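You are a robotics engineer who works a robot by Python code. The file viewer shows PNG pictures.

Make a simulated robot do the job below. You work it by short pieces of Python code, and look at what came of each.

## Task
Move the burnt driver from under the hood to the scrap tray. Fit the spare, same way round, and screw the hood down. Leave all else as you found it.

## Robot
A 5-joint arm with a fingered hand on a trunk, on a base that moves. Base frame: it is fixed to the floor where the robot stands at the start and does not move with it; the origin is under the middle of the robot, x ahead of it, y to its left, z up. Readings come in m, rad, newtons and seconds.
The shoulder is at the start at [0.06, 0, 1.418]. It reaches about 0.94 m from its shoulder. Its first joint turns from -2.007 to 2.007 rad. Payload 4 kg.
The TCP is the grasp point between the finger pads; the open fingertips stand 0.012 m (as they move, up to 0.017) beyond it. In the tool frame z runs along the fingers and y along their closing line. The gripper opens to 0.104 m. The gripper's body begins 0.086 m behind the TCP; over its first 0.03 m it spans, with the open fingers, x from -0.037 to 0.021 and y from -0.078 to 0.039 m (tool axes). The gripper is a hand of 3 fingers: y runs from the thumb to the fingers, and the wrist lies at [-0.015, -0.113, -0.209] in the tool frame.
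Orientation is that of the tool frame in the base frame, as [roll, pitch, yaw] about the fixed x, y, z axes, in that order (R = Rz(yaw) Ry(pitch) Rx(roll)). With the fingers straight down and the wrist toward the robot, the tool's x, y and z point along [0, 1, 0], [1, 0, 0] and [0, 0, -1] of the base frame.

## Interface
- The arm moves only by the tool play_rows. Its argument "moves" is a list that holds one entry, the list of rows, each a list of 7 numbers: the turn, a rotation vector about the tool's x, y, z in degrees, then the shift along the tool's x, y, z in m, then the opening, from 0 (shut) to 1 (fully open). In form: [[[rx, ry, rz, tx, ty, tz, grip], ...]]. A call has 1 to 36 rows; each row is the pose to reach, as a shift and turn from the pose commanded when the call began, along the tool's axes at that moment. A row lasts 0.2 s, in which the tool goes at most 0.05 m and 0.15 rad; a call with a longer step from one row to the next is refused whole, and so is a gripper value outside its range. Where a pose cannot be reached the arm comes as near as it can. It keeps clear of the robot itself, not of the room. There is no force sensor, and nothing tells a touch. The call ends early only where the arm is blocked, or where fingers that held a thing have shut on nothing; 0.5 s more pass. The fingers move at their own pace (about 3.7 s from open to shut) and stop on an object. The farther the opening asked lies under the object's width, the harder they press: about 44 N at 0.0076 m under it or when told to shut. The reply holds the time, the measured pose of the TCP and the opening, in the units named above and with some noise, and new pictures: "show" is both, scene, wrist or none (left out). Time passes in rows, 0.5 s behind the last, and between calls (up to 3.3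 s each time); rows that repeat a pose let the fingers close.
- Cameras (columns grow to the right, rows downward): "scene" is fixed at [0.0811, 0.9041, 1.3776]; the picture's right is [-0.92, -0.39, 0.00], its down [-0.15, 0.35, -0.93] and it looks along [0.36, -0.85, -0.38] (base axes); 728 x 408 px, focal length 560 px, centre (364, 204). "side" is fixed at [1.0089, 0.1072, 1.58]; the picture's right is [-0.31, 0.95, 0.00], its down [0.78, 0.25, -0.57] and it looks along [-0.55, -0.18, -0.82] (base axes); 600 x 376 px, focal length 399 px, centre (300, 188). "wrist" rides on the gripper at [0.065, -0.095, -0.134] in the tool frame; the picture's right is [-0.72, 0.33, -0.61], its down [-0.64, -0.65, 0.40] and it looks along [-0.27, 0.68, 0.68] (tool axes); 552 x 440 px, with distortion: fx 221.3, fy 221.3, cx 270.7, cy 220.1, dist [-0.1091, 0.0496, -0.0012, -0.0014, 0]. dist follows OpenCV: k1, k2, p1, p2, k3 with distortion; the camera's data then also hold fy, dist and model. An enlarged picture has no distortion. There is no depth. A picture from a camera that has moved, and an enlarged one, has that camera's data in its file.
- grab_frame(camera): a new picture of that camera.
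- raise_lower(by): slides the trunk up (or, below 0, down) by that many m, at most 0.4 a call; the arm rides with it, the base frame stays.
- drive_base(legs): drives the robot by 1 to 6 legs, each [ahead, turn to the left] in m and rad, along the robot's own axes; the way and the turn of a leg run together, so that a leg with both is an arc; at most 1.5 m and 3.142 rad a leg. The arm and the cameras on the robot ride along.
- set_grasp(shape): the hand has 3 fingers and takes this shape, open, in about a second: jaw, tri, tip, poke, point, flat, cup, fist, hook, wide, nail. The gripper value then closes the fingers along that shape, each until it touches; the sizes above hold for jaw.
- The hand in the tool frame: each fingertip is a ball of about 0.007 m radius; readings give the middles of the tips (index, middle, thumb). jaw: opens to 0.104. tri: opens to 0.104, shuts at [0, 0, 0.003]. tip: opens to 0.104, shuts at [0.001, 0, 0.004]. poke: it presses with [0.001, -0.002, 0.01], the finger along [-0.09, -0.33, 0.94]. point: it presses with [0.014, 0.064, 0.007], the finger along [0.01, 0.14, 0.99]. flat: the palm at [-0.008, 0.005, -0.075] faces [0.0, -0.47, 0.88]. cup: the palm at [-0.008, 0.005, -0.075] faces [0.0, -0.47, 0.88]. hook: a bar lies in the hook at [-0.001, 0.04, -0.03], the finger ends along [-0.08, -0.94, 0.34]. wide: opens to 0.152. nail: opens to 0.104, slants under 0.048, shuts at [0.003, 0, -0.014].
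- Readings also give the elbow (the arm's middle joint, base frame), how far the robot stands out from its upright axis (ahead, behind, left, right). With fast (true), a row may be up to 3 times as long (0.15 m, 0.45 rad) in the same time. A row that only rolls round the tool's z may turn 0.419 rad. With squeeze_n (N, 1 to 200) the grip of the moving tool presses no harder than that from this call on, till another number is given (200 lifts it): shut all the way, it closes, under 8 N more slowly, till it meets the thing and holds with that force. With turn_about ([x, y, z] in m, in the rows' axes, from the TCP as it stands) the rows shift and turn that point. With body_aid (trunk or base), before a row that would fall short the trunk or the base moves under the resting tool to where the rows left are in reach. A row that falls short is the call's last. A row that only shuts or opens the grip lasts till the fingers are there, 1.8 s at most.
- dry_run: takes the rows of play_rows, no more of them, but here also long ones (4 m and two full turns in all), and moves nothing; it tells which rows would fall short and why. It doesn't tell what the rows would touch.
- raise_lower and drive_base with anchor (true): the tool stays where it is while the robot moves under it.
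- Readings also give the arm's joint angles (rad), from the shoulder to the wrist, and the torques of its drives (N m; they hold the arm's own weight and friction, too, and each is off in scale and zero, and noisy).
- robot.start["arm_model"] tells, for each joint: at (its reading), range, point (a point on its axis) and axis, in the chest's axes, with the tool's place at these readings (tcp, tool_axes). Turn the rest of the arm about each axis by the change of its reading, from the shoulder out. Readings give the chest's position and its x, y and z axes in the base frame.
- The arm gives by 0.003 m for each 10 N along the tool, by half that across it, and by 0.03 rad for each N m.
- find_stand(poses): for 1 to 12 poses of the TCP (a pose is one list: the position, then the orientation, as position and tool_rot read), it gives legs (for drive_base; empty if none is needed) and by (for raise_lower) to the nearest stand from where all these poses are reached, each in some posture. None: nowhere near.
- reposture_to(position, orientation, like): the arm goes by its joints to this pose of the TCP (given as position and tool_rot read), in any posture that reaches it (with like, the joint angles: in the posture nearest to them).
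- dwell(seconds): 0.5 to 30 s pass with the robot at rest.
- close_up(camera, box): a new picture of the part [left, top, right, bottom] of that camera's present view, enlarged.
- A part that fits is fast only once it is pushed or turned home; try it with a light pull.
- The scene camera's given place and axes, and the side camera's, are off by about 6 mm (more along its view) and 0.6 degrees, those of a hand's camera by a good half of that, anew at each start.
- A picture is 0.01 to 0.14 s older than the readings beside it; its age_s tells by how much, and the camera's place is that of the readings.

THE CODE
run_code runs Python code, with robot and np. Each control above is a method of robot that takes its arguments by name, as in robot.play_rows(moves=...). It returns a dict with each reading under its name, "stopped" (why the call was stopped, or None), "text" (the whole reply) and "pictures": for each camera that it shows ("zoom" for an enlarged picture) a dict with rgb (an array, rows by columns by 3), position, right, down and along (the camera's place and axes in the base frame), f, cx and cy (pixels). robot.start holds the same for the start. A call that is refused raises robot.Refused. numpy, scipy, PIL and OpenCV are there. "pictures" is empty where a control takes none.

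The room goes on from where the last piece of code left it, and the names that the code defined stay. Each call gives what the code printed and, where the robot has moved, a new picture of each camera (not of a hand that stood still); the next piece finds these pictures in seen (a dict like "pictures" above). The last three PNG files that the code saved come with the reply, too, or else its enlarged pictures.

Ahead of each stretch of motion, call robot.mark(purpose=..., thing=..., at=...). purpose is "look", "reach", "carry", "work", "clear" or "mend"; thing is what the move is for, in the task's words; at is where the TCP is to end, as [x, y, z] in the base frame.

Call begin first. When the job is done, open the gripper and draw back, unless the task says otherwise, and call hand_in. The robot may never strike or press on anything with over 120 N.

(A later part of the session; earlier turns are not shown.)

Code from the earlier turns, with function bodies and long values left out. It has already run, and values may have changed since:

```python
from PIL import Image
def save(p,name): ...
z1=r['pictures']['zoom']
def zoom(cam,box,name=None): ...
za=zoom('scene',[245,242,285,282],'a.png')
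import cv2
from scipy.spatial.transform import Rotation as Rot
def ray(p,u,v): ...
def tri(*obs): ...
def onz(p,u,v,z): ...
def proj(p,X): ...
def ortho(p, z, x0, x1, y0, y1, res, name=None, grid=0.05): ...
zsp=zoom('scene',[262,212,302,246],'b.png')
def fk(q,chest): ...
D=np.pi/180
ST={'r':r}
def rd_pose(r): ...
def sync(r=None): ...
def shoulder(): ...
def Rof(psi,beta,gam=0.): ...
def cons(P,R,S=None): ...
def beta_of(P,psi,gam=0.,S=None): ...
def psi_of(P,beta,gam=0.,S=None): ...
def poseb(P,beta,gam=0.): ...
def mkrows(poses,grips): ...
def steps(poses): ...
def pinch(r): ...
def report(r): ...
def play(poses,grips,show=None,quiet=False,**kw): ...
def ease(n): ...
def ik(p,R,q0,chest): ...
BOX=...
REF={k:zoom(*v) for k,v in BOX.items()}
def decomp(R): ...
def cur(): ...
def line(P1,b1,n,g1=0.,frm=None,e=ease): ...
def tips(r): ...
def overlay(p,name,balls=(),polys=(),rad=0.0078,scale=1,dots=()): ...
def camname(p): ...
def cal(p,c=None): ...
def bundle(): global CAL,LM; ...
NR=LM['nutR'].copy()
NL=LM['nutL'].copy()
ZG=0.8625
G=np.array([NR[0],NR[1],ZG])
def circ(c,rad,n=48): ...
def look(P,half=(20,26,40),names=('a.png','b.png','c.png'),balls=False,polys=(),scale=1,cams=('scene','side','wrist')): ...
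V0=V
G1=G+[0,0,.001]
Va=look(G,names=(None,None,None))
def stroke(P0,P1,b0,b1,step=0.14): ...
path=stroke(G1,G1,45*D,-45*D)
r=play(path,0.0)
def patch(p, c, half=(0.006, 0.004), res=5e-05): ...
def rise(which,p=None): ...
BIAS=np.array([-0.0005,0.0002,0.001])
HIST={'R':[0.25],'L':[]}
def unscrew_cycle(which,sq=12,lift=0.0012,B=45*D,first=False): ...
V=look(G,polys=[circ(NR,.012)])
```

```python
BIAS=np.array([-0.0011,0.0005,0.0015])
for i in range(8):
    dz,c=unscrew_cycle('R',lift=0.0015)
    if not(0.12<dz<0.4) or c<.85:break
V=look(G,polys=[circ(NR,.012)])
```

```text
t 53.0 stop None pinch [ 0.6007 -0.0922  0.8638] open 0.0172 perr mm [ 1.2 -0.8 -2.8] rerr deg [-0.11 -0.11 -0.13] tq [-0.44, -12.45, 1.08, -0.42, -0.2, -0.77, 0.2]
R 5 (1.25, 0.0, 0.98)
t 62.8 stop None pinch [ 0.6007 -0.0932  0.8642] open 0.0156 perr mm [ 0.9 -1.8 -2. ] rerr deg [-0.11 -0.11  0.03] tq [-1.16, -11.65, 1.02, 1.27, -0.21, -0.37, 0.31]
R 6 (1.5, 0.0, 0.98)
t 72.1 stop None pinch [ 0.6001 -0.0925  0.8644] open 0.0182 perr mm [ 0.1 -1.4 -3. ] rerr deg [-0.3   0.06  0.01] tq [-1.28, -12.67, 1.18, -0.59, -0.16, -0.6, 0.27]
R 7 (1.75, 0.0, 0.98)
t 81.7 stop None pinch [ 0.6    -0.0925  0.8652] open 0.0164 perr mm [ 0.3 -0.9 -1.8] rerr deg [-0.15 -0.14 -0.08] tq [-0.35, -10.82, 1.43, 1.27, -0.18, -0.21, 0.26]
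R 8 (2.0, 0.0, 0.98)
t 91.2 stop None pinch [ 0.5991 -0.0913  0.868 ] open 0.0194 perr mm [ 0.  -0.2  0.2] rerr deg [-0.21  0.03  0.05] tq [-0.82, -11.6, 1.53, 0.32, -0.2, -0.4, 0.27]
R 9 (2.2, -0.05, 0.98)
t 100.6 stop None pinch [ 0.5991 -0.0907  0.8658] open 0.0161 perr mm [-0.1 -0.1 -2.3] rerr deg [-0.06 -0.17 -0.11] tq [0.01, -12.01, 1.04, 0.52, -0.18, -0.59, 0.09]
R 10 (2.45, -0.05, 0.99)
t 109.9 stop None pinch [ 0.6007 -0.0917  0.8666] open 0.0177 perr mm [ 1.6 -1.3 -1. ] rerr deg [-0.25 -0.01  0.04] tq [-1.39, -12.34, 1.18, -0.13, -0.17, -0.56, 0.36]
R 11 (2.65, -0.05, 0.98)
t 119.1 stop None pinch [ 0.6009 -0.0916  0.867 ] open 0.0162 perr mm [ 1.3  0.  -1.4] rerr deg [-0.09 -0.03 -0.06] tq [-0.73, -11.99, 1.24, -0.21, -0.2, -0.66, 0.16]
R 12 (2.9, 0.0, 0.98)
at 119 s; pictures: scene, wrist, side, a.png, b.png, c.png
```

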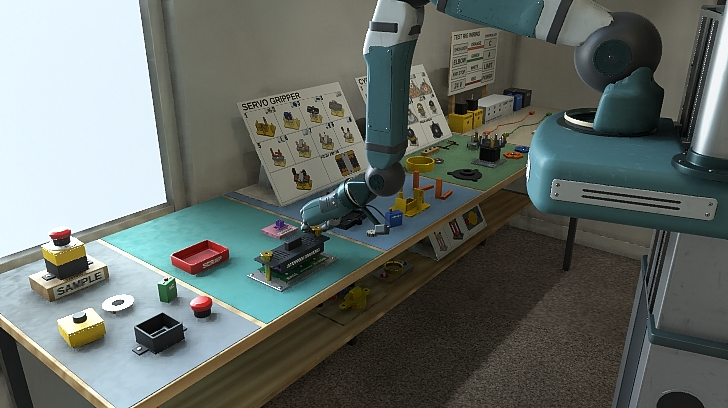

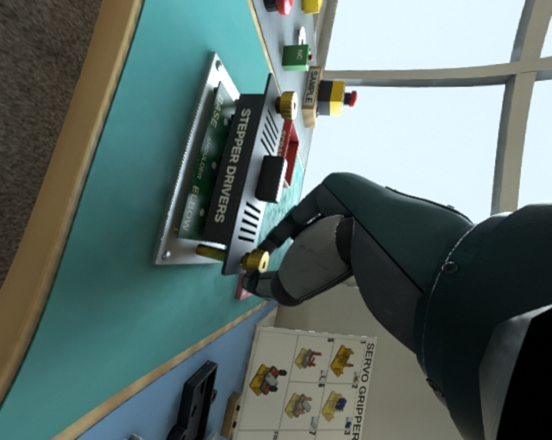

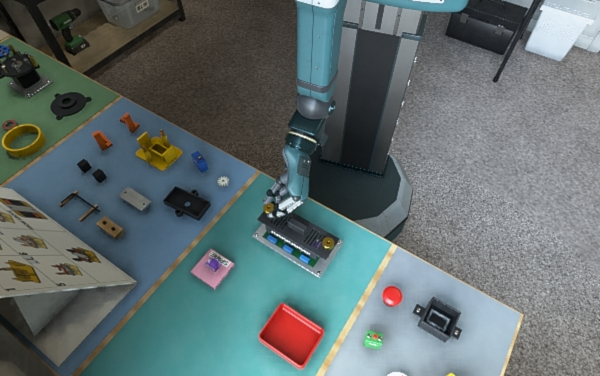

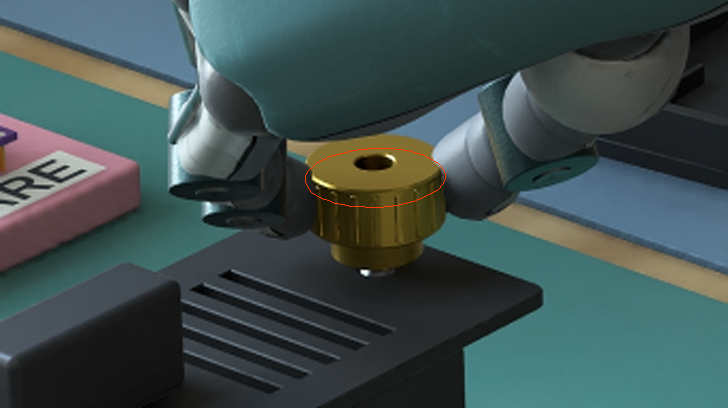

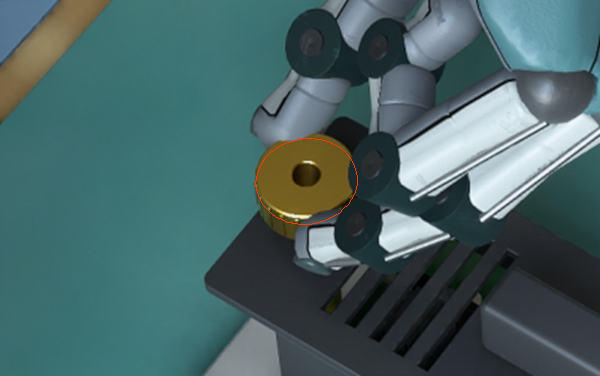

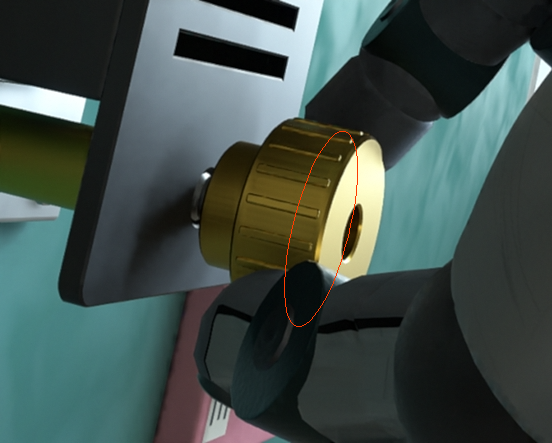

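```python
import time
t0=time.time()
for i in range(10):
    dz,c=unscrew_cycle('R',lift=0.0015)
    if not(0.12<dz<0.4) or c<.85:break
V=look(G+[0,0,.004],polys=[circ(NR,.012)])
print(time.time()-t0)
```

```text
t 128.5 stop None pinch [ 0.5998 -0.091   0.8648] open 0.0144 perr mm [-0.1  0.1 -2.7] rerr deg [-0.16 -0.04  0.06] tq [-0.85, -12.37, 1.29, -1.32, -0.19, -0.73, 0.22]
R 13 (3.15, 0.0, 0.98)
t 137.7 stop None pinch [ 0.6017 -0.0917  0.8672] open 0.0175 perr mm [ 1.5 -0.3 -1.5] rerr deg [-0.15 -0.14 -0.02] tq [-0.49, -11.95, 1.15, 0.27, -0.17, -0.63, 0.24]
R 14 (3.45, -0.05, 0.98)
t 146.6 stop None pinch [ 0.5995 -0.0919  0.8669] open 0.0194 perr mm [-0.2 -0.3 -2.2] rerr deg [-0.15 -0.24  0.13] tq [-0.68, -11.79, 1.37, 0.26, -0.21, -0.47, 0.22]
R 15 (3.65, 0.0, 0.99)
t 156.1 stop None pinch [ 0.6002 -0.0906  0.8673] open 0.0174 perr mm [ 0.4  1.1 -2.2] rerr deg [-0.06 -0.07  0.1 ] tq [-0.57, -11.49, 1.26, 0.23, -0.2, -0.48, 0.18]
R 16 (3.95, -0.05, 0.98)
t 165.5 stop None pinch [ 0.5985 -0.091   0.8695] open 0.0162 perr mm [-0.9 -0.4  0.3] rerr deg [ 0.13 -0.04  0.01] tq [0.34, -12.41, 1.01, -1.67, -0.19, -0.76, 0.09]
R 17 (4.9, 0.65, 0.75)
44.90141820907593
at 165 s; pictures: scene, wrist, side, a.png, b.png, c.png
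```

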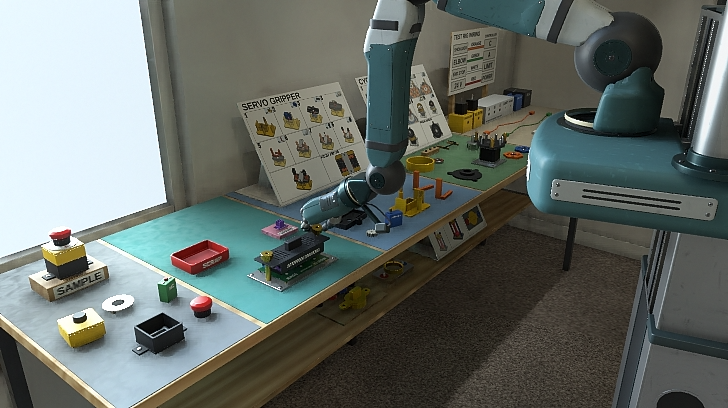

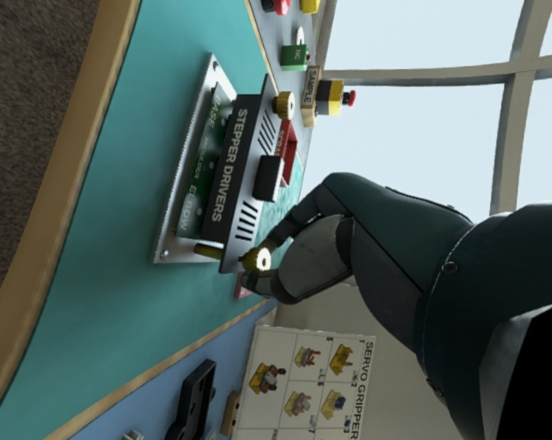

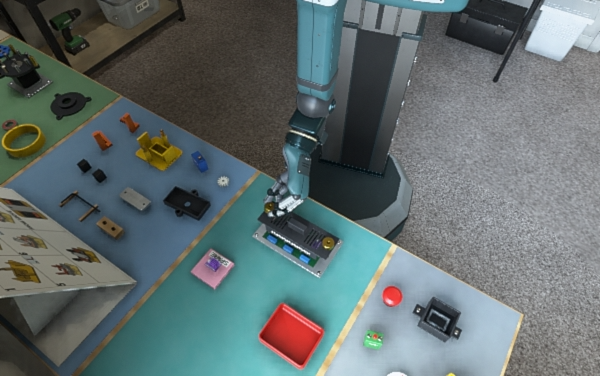

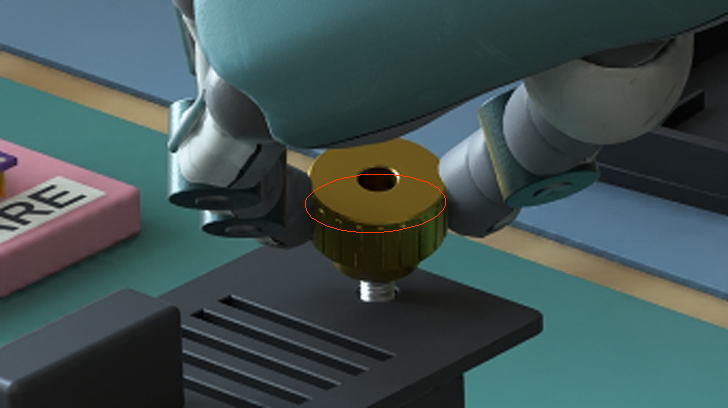

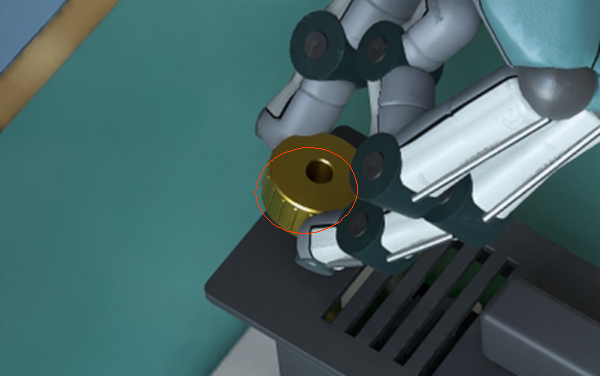

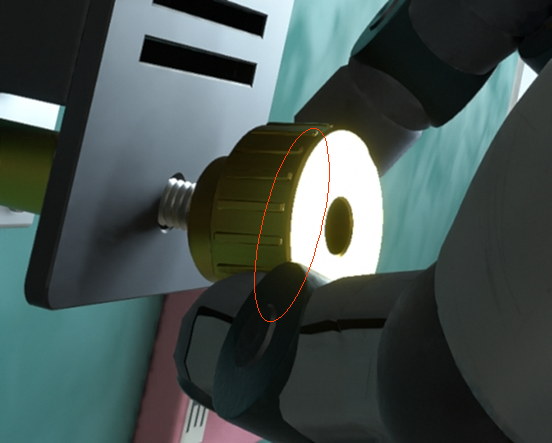

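```python
top,e=tri((V['scene'],378,179),(V['side'],319.5,171),(V['wrist'],339,226));print(top,e,pinch(ST['r']),tips(ST['r']))
print(tri((V['scene'],378,179),(V['side'],319.5,171)))
def nutpolys(top,ax):
    ax=np.array(ax,float);ax/=np.linalg.norm(ax);M=Rot.align_vectors([ax],[[0,0,1]])[0].as_matrix()
    return [top+circ([0,0,z],rr)@M.T for z,rr in((0,.0033),(0,.0118),(-.011,.012),(-.017,.0075))]
yv=ST['R'][:,1]
ims=[]
for t in (12,17,22):
    ax=Rot.from_rotvec(-yv*t*D).apply([0,0,1]);print(ax)
    row=[]
    for k,(u,v) in zip(('scene','side','wrist'),((378,179),(319.5,171),(339,226))):
        o,d=ray(V[k],u,v);tp=o+d*((top-o)@d)
        I=overlay(V[k],None,polys=nutpolys(tp,ax));cu,cv=proj(V[k],tp-ax*.008)
        row.append(np.array(I.crop((int(cu-130),int(cv-130),int(cu+130),int(cv+130))).resize((390,390),Image.BICUBIC)))
    ims.append(np.hstack(row))
Image.fromarray(np.vstack(ims)).save('a.png')
```

```text
[ 0.5982 -0.0891  0.8743] [-0.0002 -0.0002  0.0002] [ 0.5985 -0.091   0.8695] [[ 0.6117 -0.0822  0.8696]
 [ 0.5743 -0.0629  0.9187]
 [ 0.5852 -0.0999  0.8695]]
(array([ 0.5982, -0.0887,  0.8742]), array([-0.0001, -0.0001,  0.0001]))
[-0.1225  0.168   0.9781]
[-0.1722  0.2363  0.9563]
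[-0.2206  0.3027  0.9272]
at 165 s; pictures: a.png
```

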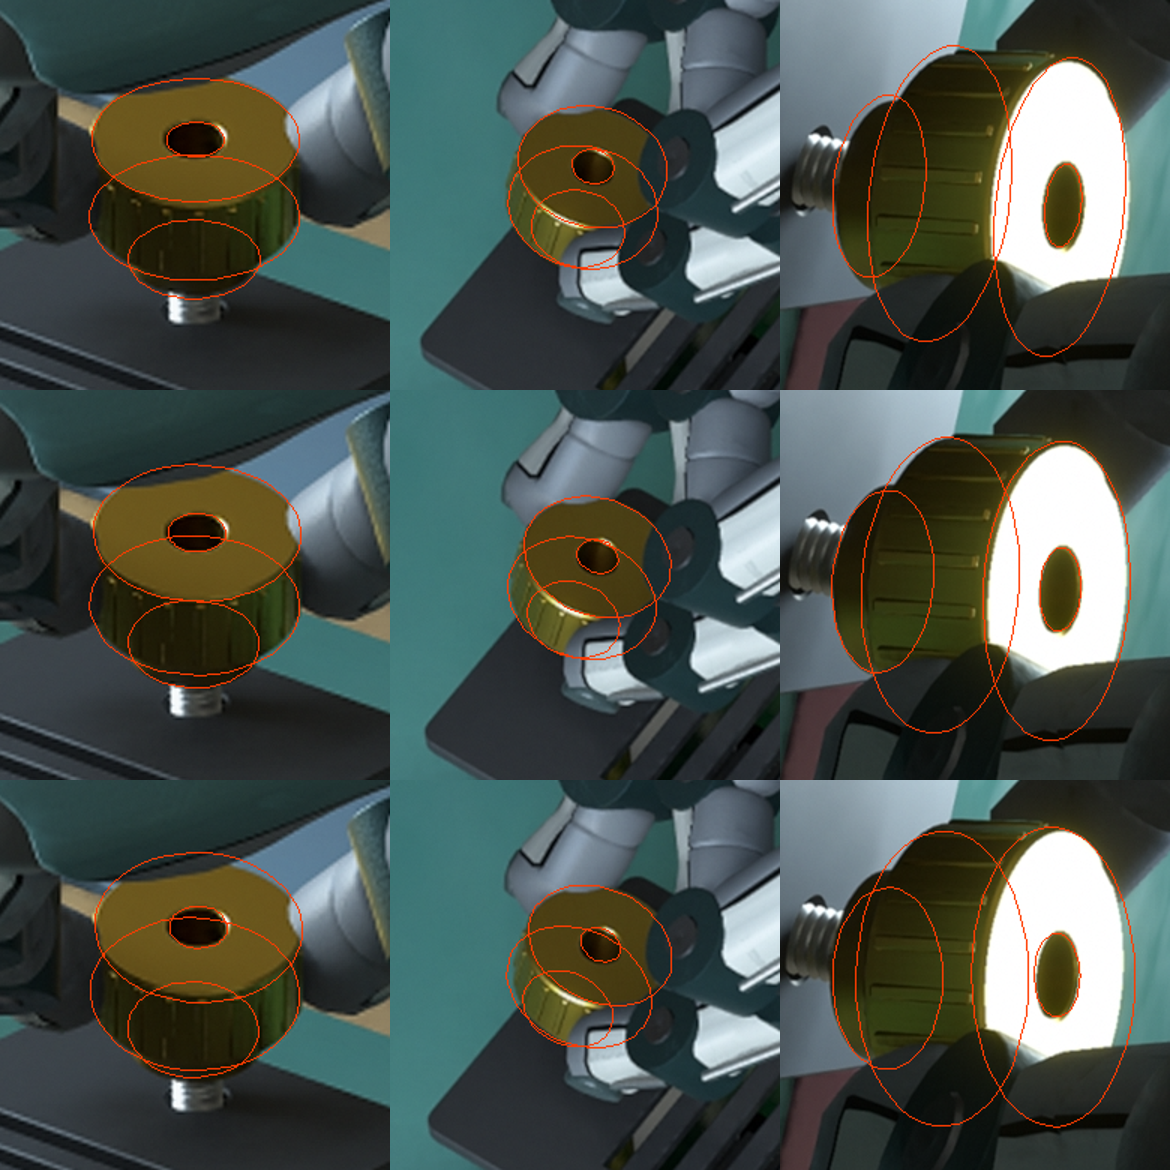

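```python
TH=np.arctan2(-(NL-NR)[0],(NL-NR)[1]);nv=np.array([np.cos(TH),np.sin(TH),0]);tv=np.array([-np.sin(TH),np.cos(TH),0])
def NT(n,t,z):return n*nv+t*tv+[0,0,z]
def toNT(P):return np.array([P@nv,P@tv,P[2]])
def zabove(p,u,v,xy):
    o,d=ray(cal(p),u,v);s=((np.array(xy[:2])-o[:2])@d[:2])/(d[:2]@d[:2]);return o+s*d
print('pad bottom',zabove(zsp,338,336,LM['padNL']),zabove(zsp,118,253,LM['padFL']))
pc=tri((cal(z1),374,346),(cal(za),183,339));print('plate corner',pc,zabove(za,184,360,pc[0]))
from scipy.interpolate import PchipInterpolator
def spline(wps,speed=0.025,rstep=0.12,slow=(0.35,0.35),nmin=3):
    # wps: list of (P,beta[,gam]); smooth path through them from the present pose
    P0,b0,g0=cur();A=np.array([[*P0,b0,g0]]+[[*w[0],w[1],(w[2] if len(w)>2 else 0)] for w in wps],float)
    seg=np.maximum(np.linalg.norm(np.diff(A[:,:3],axis=0),axis=1)/speed,np.abs(np.diff(A[:,3]))*1.7/rstep)+1e-6
    s=np.r_[0,np.cumsum(seg)];f=PchipInterpolator(s,A)
    n=max(nmin,int(np.ceil(s[-1]+2.2)))
    w=np.ones(n);w[0]=slow[0];w[-1]=slow[1]
    if n>4:w[1]=(1+slow[0])/2;w[-2]=(1+slow[1])/2
    return [poseb(a[:3],a[3],a[4]) for a in f(np.cumsum(w)/w.sum()*s[-1])]
PARK={'R':NT(0.595,-0.005,0)}
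P0=cur()[0];pk=PARK['R']
robot.mark(purpose='carry',thing='right thumb nut to the mat',at=list(map(float,poseb(pk+[0,0,.8135],-31*D)[0])))
path=spline([(P0+[0,0,.008],-38*D),(P0+[0,0,.018],-31*D),(0.5*(P0*[1,1,0]+pk)+[0,0,.897],-31*D),(pk+[0,0,.87],-31*D),(pk+[0,0,.822],-31*D)],speed=.018)
print(len(path),steps(path))
r=play(path,0.0)
V=look(pinch(r)-[0,0,.008])
```

```text
pad bottom [ 0.7187 -0.1281  0.8022] [ 0.7794 -0.1445  0.8019]
plate corner (array([0.6905, 0.0505, 0.8067]), array([ 0.0004,  0.0004, -0.0002])) [0.691  0.0509 0.8016]
14 (np.float64(0.020426881266917198), 0.10128039039293889)
t 168.7 stop None pinch [ 0.5736 -0.1637  0.8201] open 0.017 perr mm [ 1.1 -0.9 -2.4] rerr deg [-0.12 -0.01  0.04] tq [-0.06, -12.91, 1.2, -0.98, -0.19, -0.7, 0.15]
at 169 s; pictures: scene, wrist, side, a.png, b.png, c.png
```

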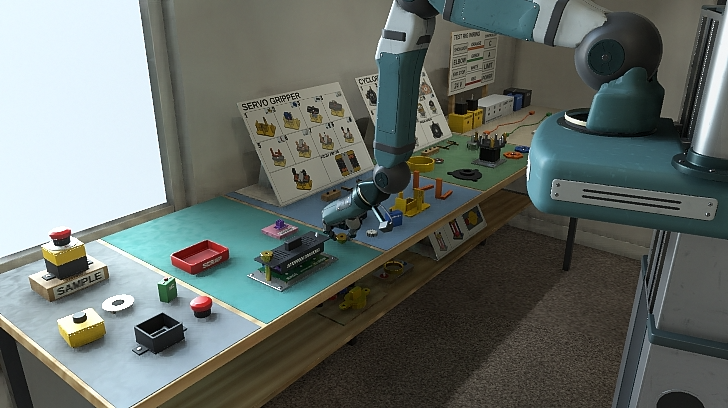

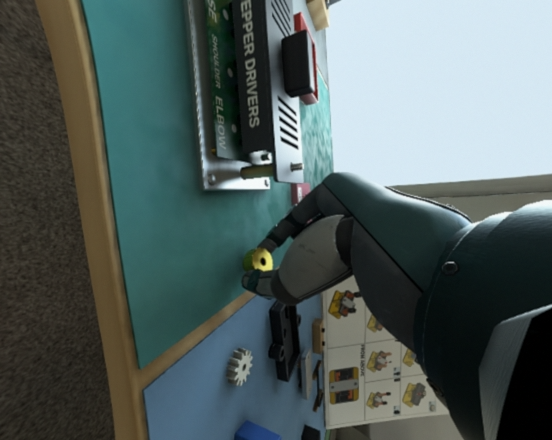

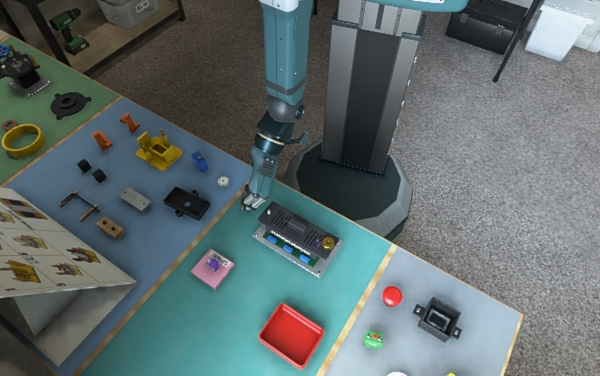

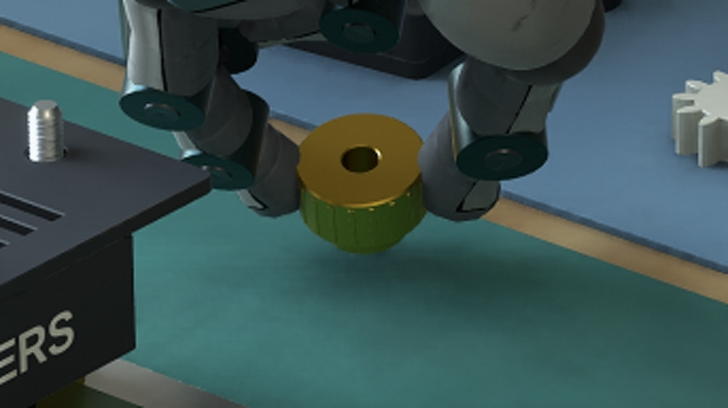

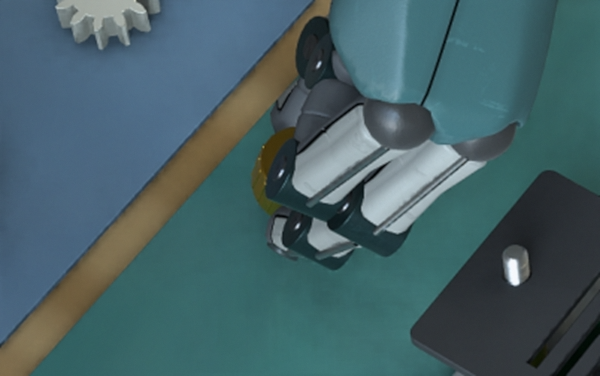

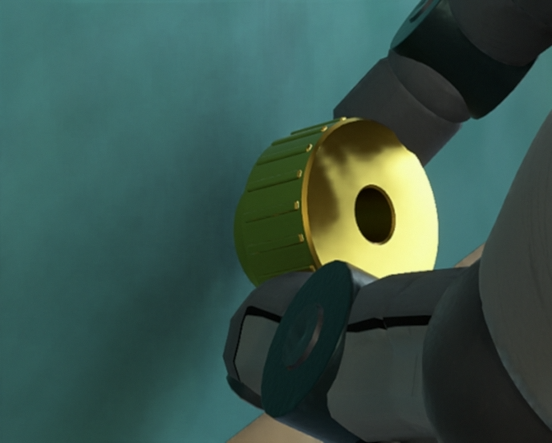

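```python
print('stud tip',tri((V['scene'],45,104),(V['side'],514,254)))
r=play(spline([(pk+[0,0,.8195],-13*D),(pk+[0,0,.8150],-10*D)],speed=.004),0.0)
V=look(pinch(r)-[0,0,.004],polys=nutpolys(np.r_[pinch(r)[:2],.8188],[0,0,1]))
```

```text
stud tip (array([ 0.6007, -0.0917,  0.86  ]), array([ 0.0001,  0.0001, -0.0001]))
t 170.6 stop None pinch [ 0.573  -0.1627  0.8135] open 0.017 perr mm [ 1.  -0.6 -1.9] rerr deg [-0.05 -0.26 -0.12] tq [0.22, -13.28, 1.04, -1.44, -0.19, -0.6, 0.15]
at 171 s; pictures: scene, wrist, side, a.png, b.png, c.png
```

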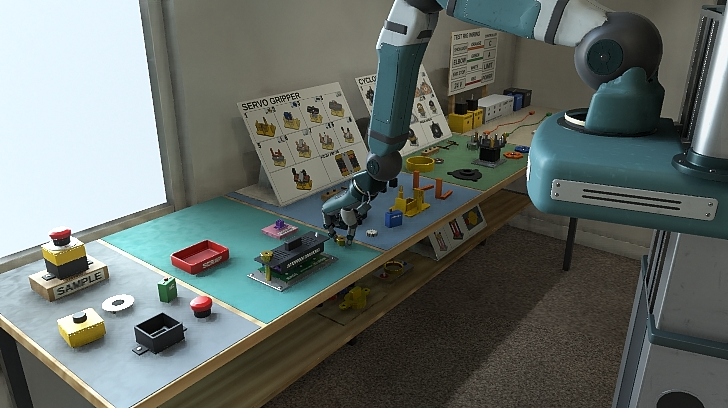

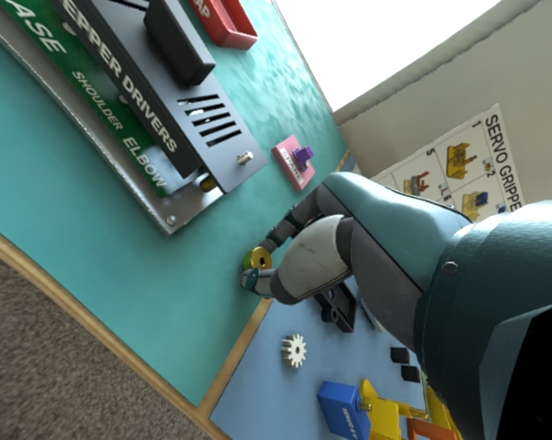

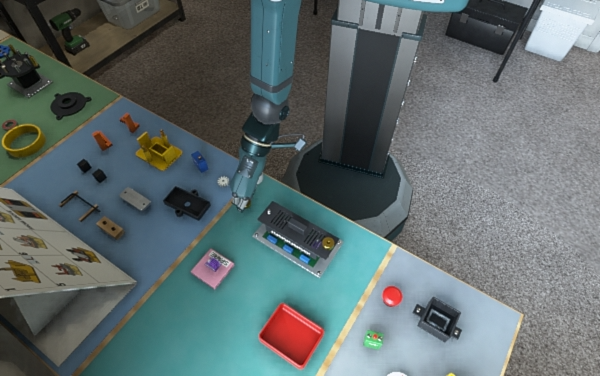

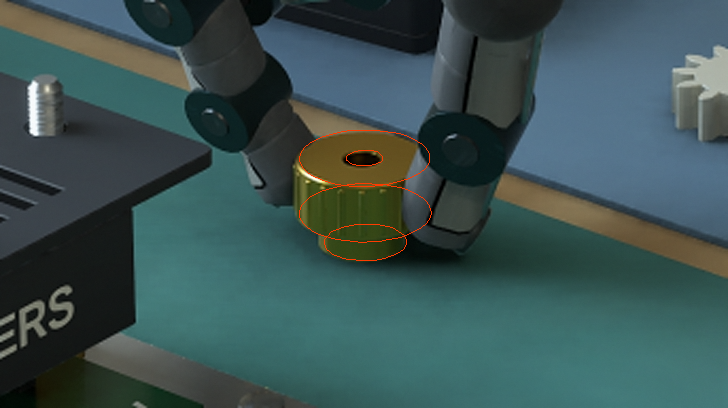

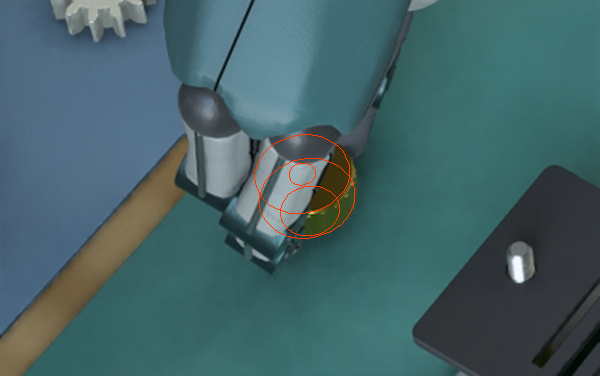

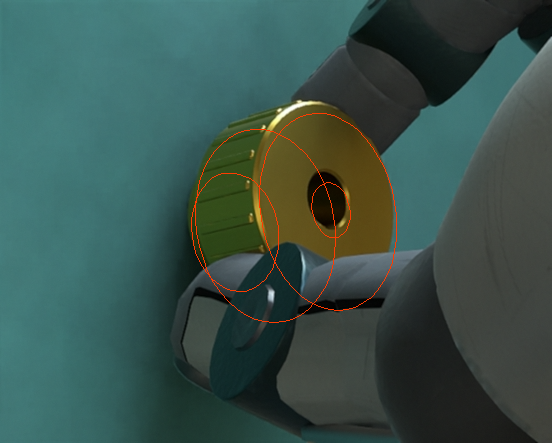

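```python
P0,b0,_=cur()
robot.mark(purpose='clear',thing='right thumb nut',at=list(map(float,ST['p'])))
play([poseb(P0,b0)],0.034,quiet=True)
BIAS=np.array([-0.0008,0.0005,0.0015])
GL=np.array([NL[0],NL[1],ZG-.0003])+BIAS
robot.mark(purpose='reach',thing='left thumb nut of the hood',at=list(map(float,poseb(GL,45*D)[0])))
def at(P,z):return np.array([P[0],P[1],z])
path=spline([(at(P0,.86),b0),(at(P0+(GL-P0)*.22,.897),3*D),(at(P0+(GL-P0)*.7,.902),32*D),(at(GL,.886),45*D),(GL,45*D)],speed=.022)
print(len(path),steps(path))
r=play(path,[0.034]*(len(path)-1)+[0.031])
V=look(GL,polys=[circ(NL,.012)],balls=True)
```

```text
19 (np.float64(0.02557858965406885), 0.12872207205758848)
t 176.1 stop None pinch [0.6413 0.0494 0.8628] open 0.0287 perr mm [ 2.7 -2.1 -1. ] rerr deg [-0.03 -0.17 -0.04] tq [0.49, -12.71, 1.48, -0.79, -0.23, -0.74, 0.07]
at 176 s; pictures: scene, wrist, side, a.png, b.png, c.png
```

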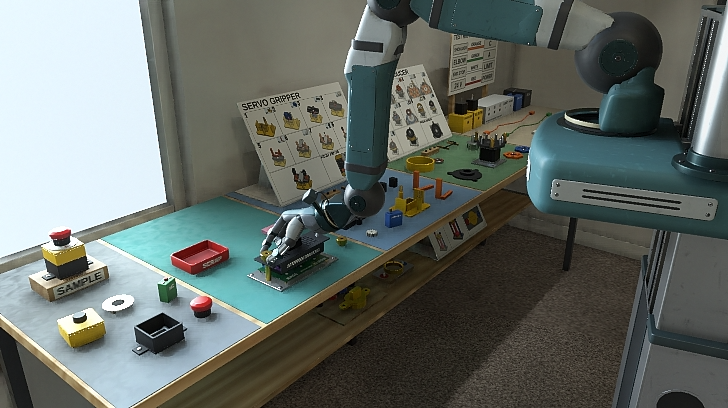

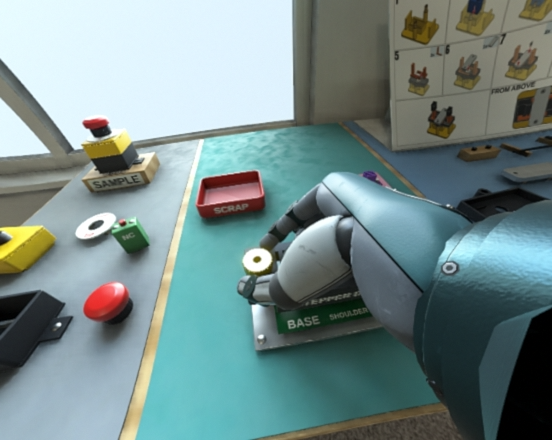

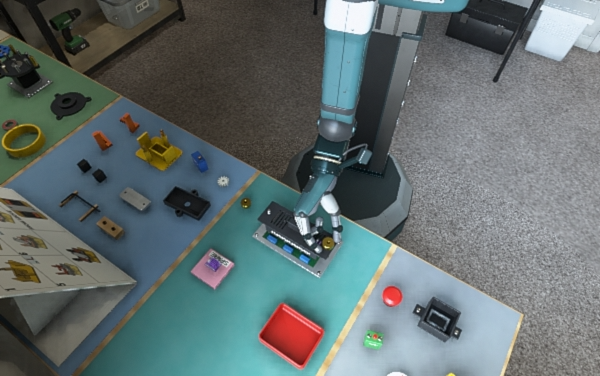

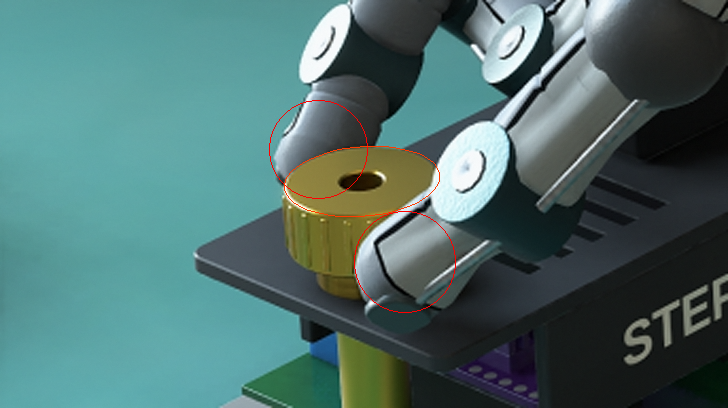

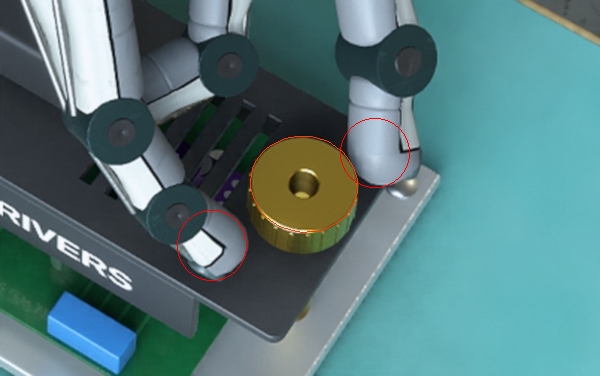

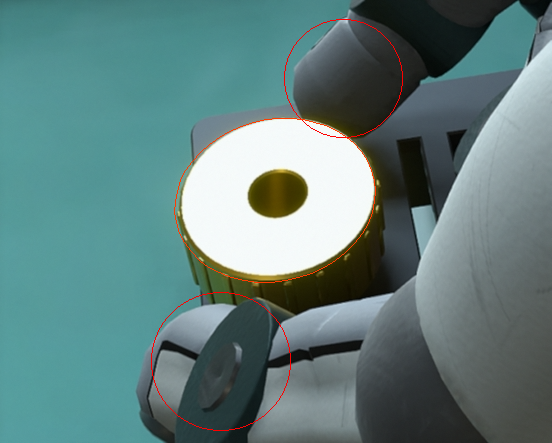

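```python
BIAS=np.array([-0.0012,0.0009,0.0015])
robot.mark(purpose='work',thing='left thumb nut: unscrew',at=list(map(float,poseb(GL+[0,0,.004],-45*D)[0])))
dz,c=unscrew_cycle('L',sq=22,lift=0.0003,first=True)
for i in range(15):
    if not(0.12<dz<0.4) or c<.85 or HIST['L'][-1]>3.72:break
    dz,c=unscrew_cycle('L',lift=0.0008)
V=look(GL+[0,0,.003],polys=[circ(NL,.012)])
```

```text
t 180.8 stop None pinch [0.6351 0.055  0.8612] open 0.0173 perr mm [-0.5  0.4  0.1] rerr deg [-0.11 -0.03 -0.03] tq [2.42, -11.64, 1.24, -1.66, -0.14, -0.43, -0.03]
L 1 (0.05, 0.05, 0.63)
at 181 s; pictures: scene, wrist, side, a.png, b.png, c.png
```

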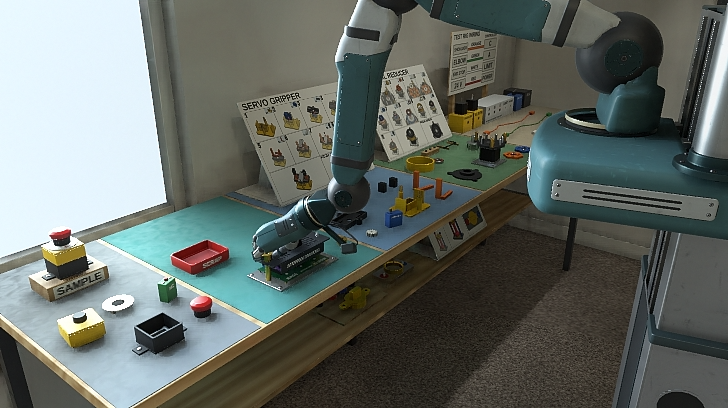

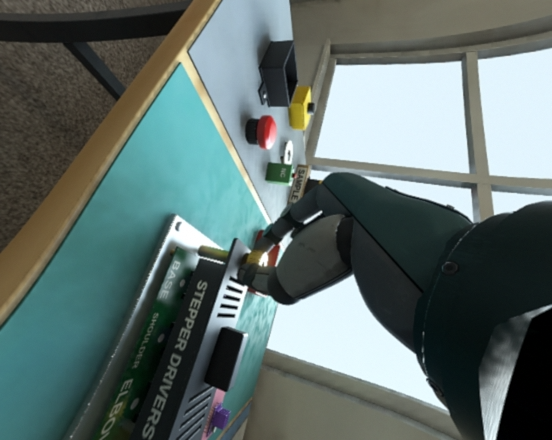

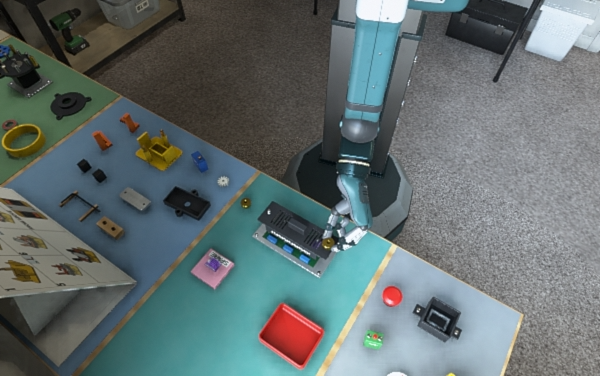

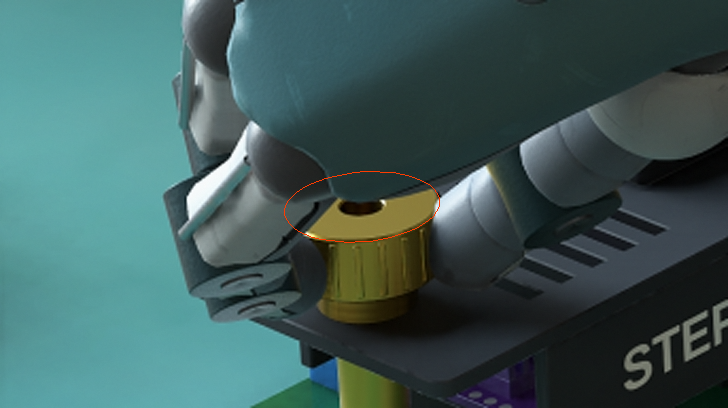

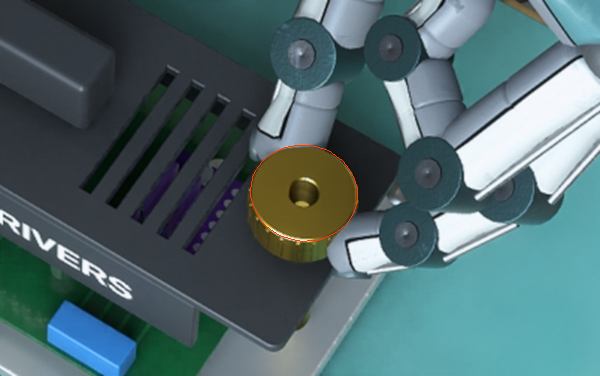

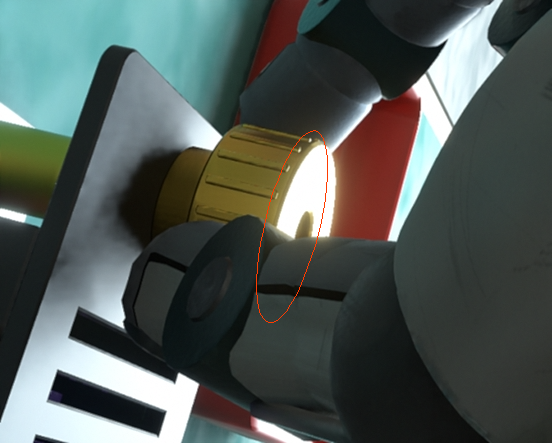

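```python
print(ST['r']['fingertips'])
def rise2(which,p=None,h0=None):
    c={'R':NR,'L':NL}[which]
    p=p or zoom(*BOX['s'+which])
    t=patch(REF['s'+which],c-[0,0,.0185],(0.005,0.0035));im=patch(p,c-[0,0,.0185-.003],(0.006,0.0075))
    f=lambda a:(a[...,0].astype(np.float32)+a[...,1]-2.*a[...,2])/(a.astype(np.float32).sum(2)+20)
    m=cv2.matchTemplate(f(im),f(t),cv2.TM_CCOEFF_NORMED);_,mx,_,(x,y)=cv2.minMaxLoc(m)
    return round(7-y*.05,2),round(x*.05-1,2),round(mx,2)
def rise3(which,p=None):
    c={'R':NR,'L':NL}[which]
    p=p or zoom(*BOX['d'+which])
    t=patch(REF['d'+which],c,(0.006,0.011));im=patch(p,c+[0,0,.004],(0.008,0.018))
    m=cv2.matchTemplate(im,t,cv2.TM_CCOEFF_NORMED);_,mx,_,(x,y)=cv2.minMaxLoc(m)
    return round(11-y*.05,2),round(x*.05-2,2),round(mx,2)
print(rise2('L'),rise3('L'),rise2('L',REF['sL']),rise3('L',REF['dL']))
Image.fromarray(np.hstack([patch(p,NL-[0,0,.009],(.015,.015)) for p in (REF['sL'],zoom(*BOX['sL']))])).save('a.png')
```

```text
[[0.0048, 0.0148, 0.0037], [-0.009, -0.0014, -0.059], [0.006, -0.0152, 0.0018]]
Traceback (most recent call last):
  File "code24", line 16, in <module>
    print(rise2('L'),rise3('L'),rise2('L',REF['sL']),rise3('L',REF['dL']))
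          ~~~~~^^^^^
  File "code24", line 8, in rise2
    m=cv2.matchTemplate(f(im),f(t),cv2.TM_CCOEFF_NORMED);_,mx,_,(x,y)=cv2.minMaxLoc(m)
cv2.error: OpenCV(4.12.0) /io/opencv/modules/imgproc/src/templmatch.cpp:1168: error: (-215:Assertion failed) (depth == CV_8U || depth == CV_32F) && type == _templ.type() && _img.dims() <= 2 in function 'matchTemplate'
at 181 s; pictures: 152_zoom.png
```

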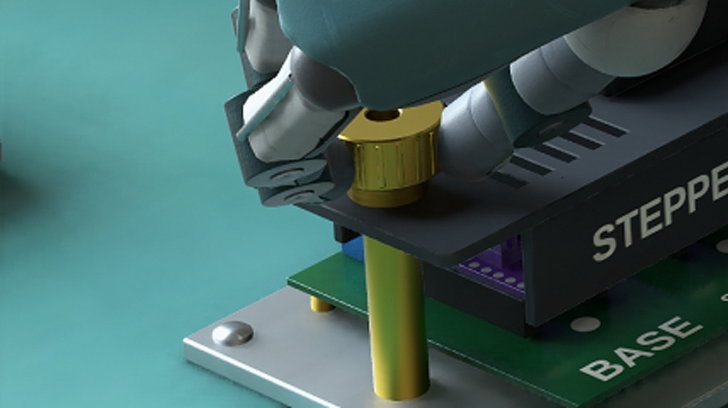

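```python
def rise2(which,p=None,h0=None):
    c={'R':NR,'L':NL}[which]
    p=p or zoom(*BOX['s'+which])
    t=patch(REF['s'+which],c-[0,0,.0185],(0.005,0.0035));im=patch(p,c-[0,0,.0185-.003],(0.006,0.0075))
    def f(a):
        a=a.astype(np.float32);return ((a[...,0]+a[...,1]-2*a[...,2])/(a.sum(2)+20)).astype(np.float32)
    m=cv2.matchTemplate(f(im),f(t),cv2.TM_CCOEFF_NORMED);_,mx,_,(x,y)=cv2.minMaxLoc(m)
    return round(7-y*.05,2),round(x*.05-1,2),round(mx,2)
print(rise2('L'),rise3('L'),rise2('L',REF['sL']),rise3('L',REF['dL']))
Image.fromarray(np.hstack([patch(p,NL-[0,0,.009],(.015,.015)) for p in (REF['sL'],zoom(*BOX['sL']))])).save('a.png')
```

```text
(0.05, -0.05, 0.96) (0.1, 0.0, 0.98) (0.0, 0.0, 1.0) (0.0, 0.0, 1.0)
at 181 s; pictures: a.png
```

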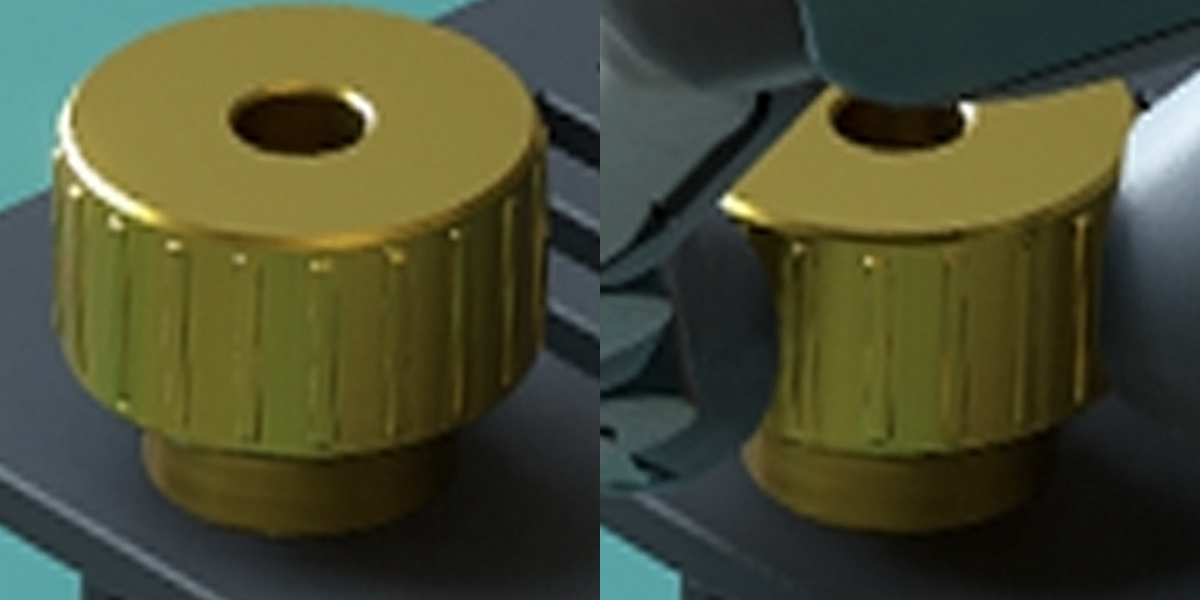

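```python
rise1=rise
def rise(which,p=None):
    if which=='R':return rise1(which,p)
    a=rise2(which);b=rise3(which)
    return round(a[0]*.6+b[0]*.4,2),(a[:2],b[:2]),min(a[2],b[2])
BIAS=np.array([-0.0003,0.0002,0.0017])
HIST['L']=[0.07]
dz,c=unscrew_cycle('L',sq=16,lift=0.0003);print(ST['r']['fingertips'])
V=look(GL+[0,0,.003],polys=[circ(NL,.012)])
```

```text
t 190.1 stop None pinch [0.6403 0.0501 0.8632] open 0.0172 perr mm [ 1.2 -0.2 -1.4] rerr deg [ 0.06 -0.09 -0.11] tq [-0.75, -13.56, 1.53, -2.59, -0.2, -1.21, 0.09]
L 2 (0.32, ((0.3, 0.05), (0.35, 0.0)), 0.96)
[[-0.0004, 0.0147, 0.0037], [-0.0076, -0.0023, -0.0592], [0.0007, -0.0174, 0.0034]]
at 190 s; pictures: scene, wrist, side, a.png, b.png, c.png
```

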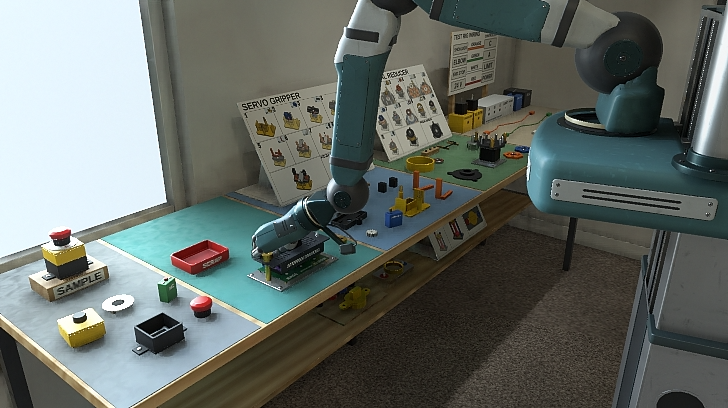

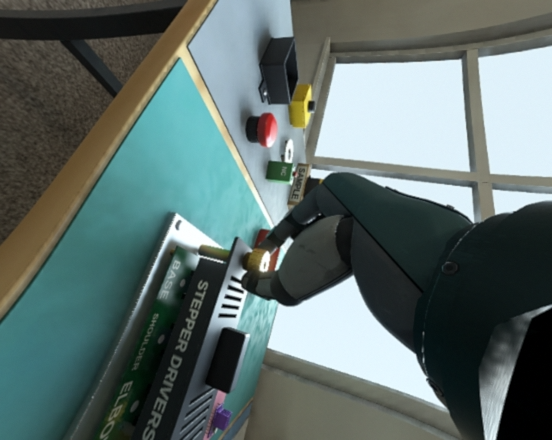

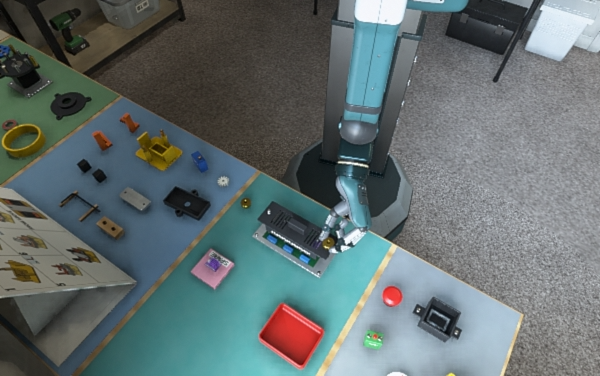

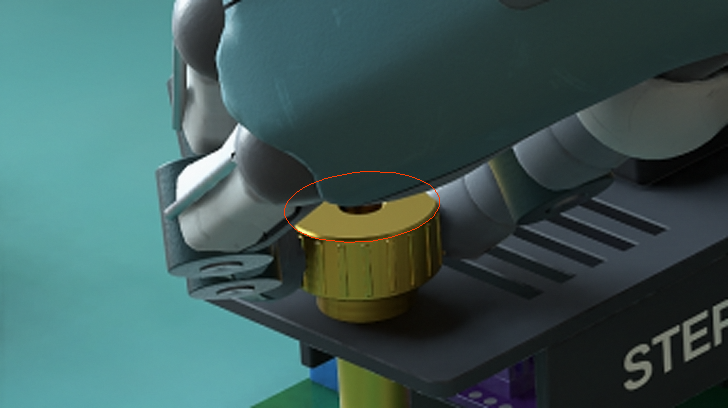

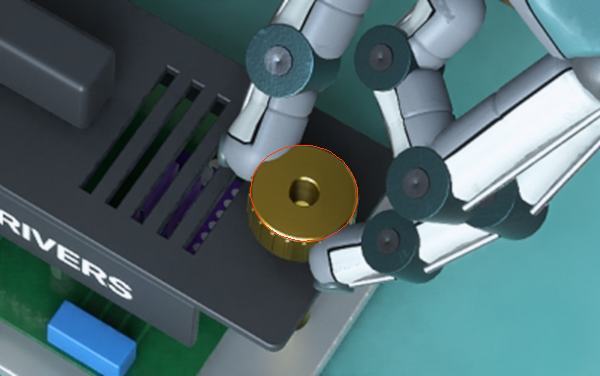

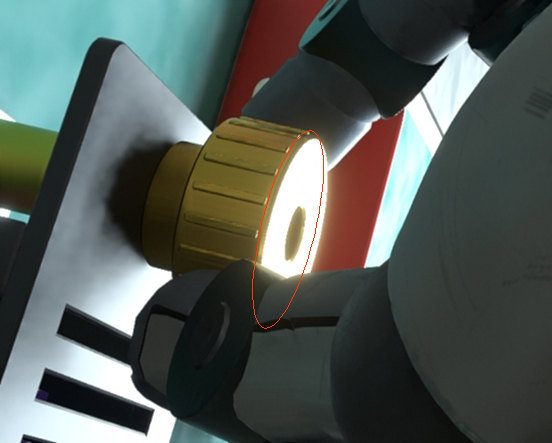

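```python
BIAS=np.array([-0.0005,0.0004,0.0017])
for i in range(15):
    if not(0.1<dz<0.42) or c<.75 or HIST['L'][-1]>3.72:break
    dz,c=unscrew_cycle('L',lift=0.0005)
V=look(GL+[0,0,.003],polys=[circ(NL,.012)])
```

```text
t 199.7 stop None pinch [0.639  0.05   0.8626] open 0.0175 perr mm [-0.1 -2.  -2.2] rerr deg [ 0.06 -0.02 -0.04] tq [-0.3, -12.9, 1.36, -1.87, -0.23, -0.66, 0.25]
L 3 (0.58, ((0.6, 0.1), (0.55, 0.0)), 0.96)
t 209.1 stop None pinch [0.6403 0.0512 0.8637] open 0.022 perr mm [ 1.7 -0.7 -1.8] rerr deg [-0.11 -0.17  0.08] tq [-1.13, -13.08, 1.11, -0.77, -0.24, -0.62, 0.23]
L 4 (0.8, ((0.8, -0.1), (0.8, 0.1)), 0.95)
t 217.9 stop None pinch [0.6401 0.0498 0.8638] open 0.0205 perr mm [ 0.2 -2.  -1.4] rerr deg [ 0.11 -0.35  0.03] tq [-1.23, -13.61, 1.14, -1.95, -0.19, -0.9, 0.24]
L 5 (1.08, ((1.1, 0.05), (1.05, 0.05)), 0.95)
t 227.2 stop None pinch [0.6403 0.0504 0.8631] open 0.0202 perr mm [ 1.8 -0.3 -2.2] rerr deg [ 0.06 -0.02 -0.05] tq [-0.82, -13.02, 1.22, -1.78, -0.16, -0.84, 0.18]
L 6 (1.34, ((1.4, 0.15), (1.25, 0.1)), 0.94)
t 236.5 stop None pinch [0.6404 0.0512 0.8646] open 0.0168 perr mm [ 0.7  0.3 -0.9] rerr deg [ 0.11 -0.28  0.09] tq [-0.3, -12.39, 1.19, -1.81, -0.17, -0.73, 0.14]
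L 7 (1.62, ((1.6, -0.15), (1.65, 0.0)), 0.93)
t 246.0 stop None pinch [0.6412 0.0518 0.8651] open 0.0187 perr mm [ 2.3  0.8 -0.6] rerr deg [ 0.03 -0.07  0.01] tq [0.16, -12.36, 1.33, -1.16, -0.25, -0.52, 0.15]
L 8 (1.86, ((1.9, 0.0), (1.8, 0.05)), 0.9)
t 255.4 stop None pinch [0.6403 0.052  0.8644] open 0.0181 perr mm [ 0.7  0.5 -2.6] rerr deg [ 0.03 -0.07  0.01] tq [-0.44, -12.43, 1.34, -1.69, -0.14, -0.57, 0.26]
L 9 (2.11, ((2.15, 0.2), (2.05, 0.0)), 0.83)
t 264.8 stop None pinch [0.6401 0.0513 0.8651] open 0.0174 perr mm [ 2.1  0.3 -1.3] rerr deg [-0.04 -0.16 -0.  ] tq [-0.77, -12.8, 1.04, -0.86, -0.16, -0.37, 0.34]
L 10 (2.3, ((2.3, -0.1), (2.3, 0.05)), 0.83)
t 274.0 stop None pinch [0.6398 0.0497 0.8643] open 0.0178 perr mm [ 1.  -1.  -2.2] rerr deg [ 0.01 -0.35  0.06] tq [-0.58, -13.3, 1.25, -2.18, -0.18, -0.9, 0.18]
L 11 (2.63, ((2.65, 0.0), (2.6, 0.0)), 0.85)
t 282.7 stop None pinch [0.6399 0.0518 0.8671] open 0.0225 perr mm [ 1.8 -0.8 -0.4] rerr deg [ 0.11 -0.28 -0.08] tq [-0.37, -12.56, 1.19, -1.39, -0.19, -0.65, 0.17]
L 12 (2.91, ((2.95, 0.05), (2.85, 0.05)), 0.85)
t 292.1 stop None pinch [0.6402 0.0517 0.8674] open 0.0204 perr mm [ 0.8  0.2 -0.9] rerr deg [ 0.02 -0.21 -0.02] tq [-1.1, -13.16, 1.36, -1.84, -0.18, -0.86, 0.27]
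L 13 (3.11, ((3.15, -0.2), (3.05, 0.1)), 0.8)
t 301.5 stop None pinch [0.6403 0.0501 0.866 ] open 0.0159 perr mm [ 2.3 -0.8 -0.4] rerr deg [ 0.18 -0.2  -0.02] tq [0.51, -12.58, 1.21, -1.51, -0.16, -0.58, 0.18]
L 14 (3.41, ((3.45, -0.2), (3.35, 0.05)), 0.82)
t 310.6 stop None pinch [0.6401 0.0505 0.8655] open 0.0162 perr mm [ 1.3 -0.9 -1.6] rerr deg [-0.09 -0.27  0.05] tq [0.83, -12.77, 1.38, -1.47, -0.21, -0.59, 0.14]
L 15 (3.64, ((3.7, -0.05), (3.55, 0.1)), 0.85)
t 320.0 stop None pinch [0.6405 0.0506 0.8676] open 0.0185 perr mm [ 1.8 -0.3 -0.3] rerr deg [-0.18 -0.05 -0.05] tq [0.35, -12.6, 1.34, -2.1, -0.19, -0.82, 0.08]
L 16 (3.91, ((3.95, -0.45), (3.85, 0.1)), 0.87)
at 320 s; pictures: scene, wrist, side, a.png, b.png, c.png
```

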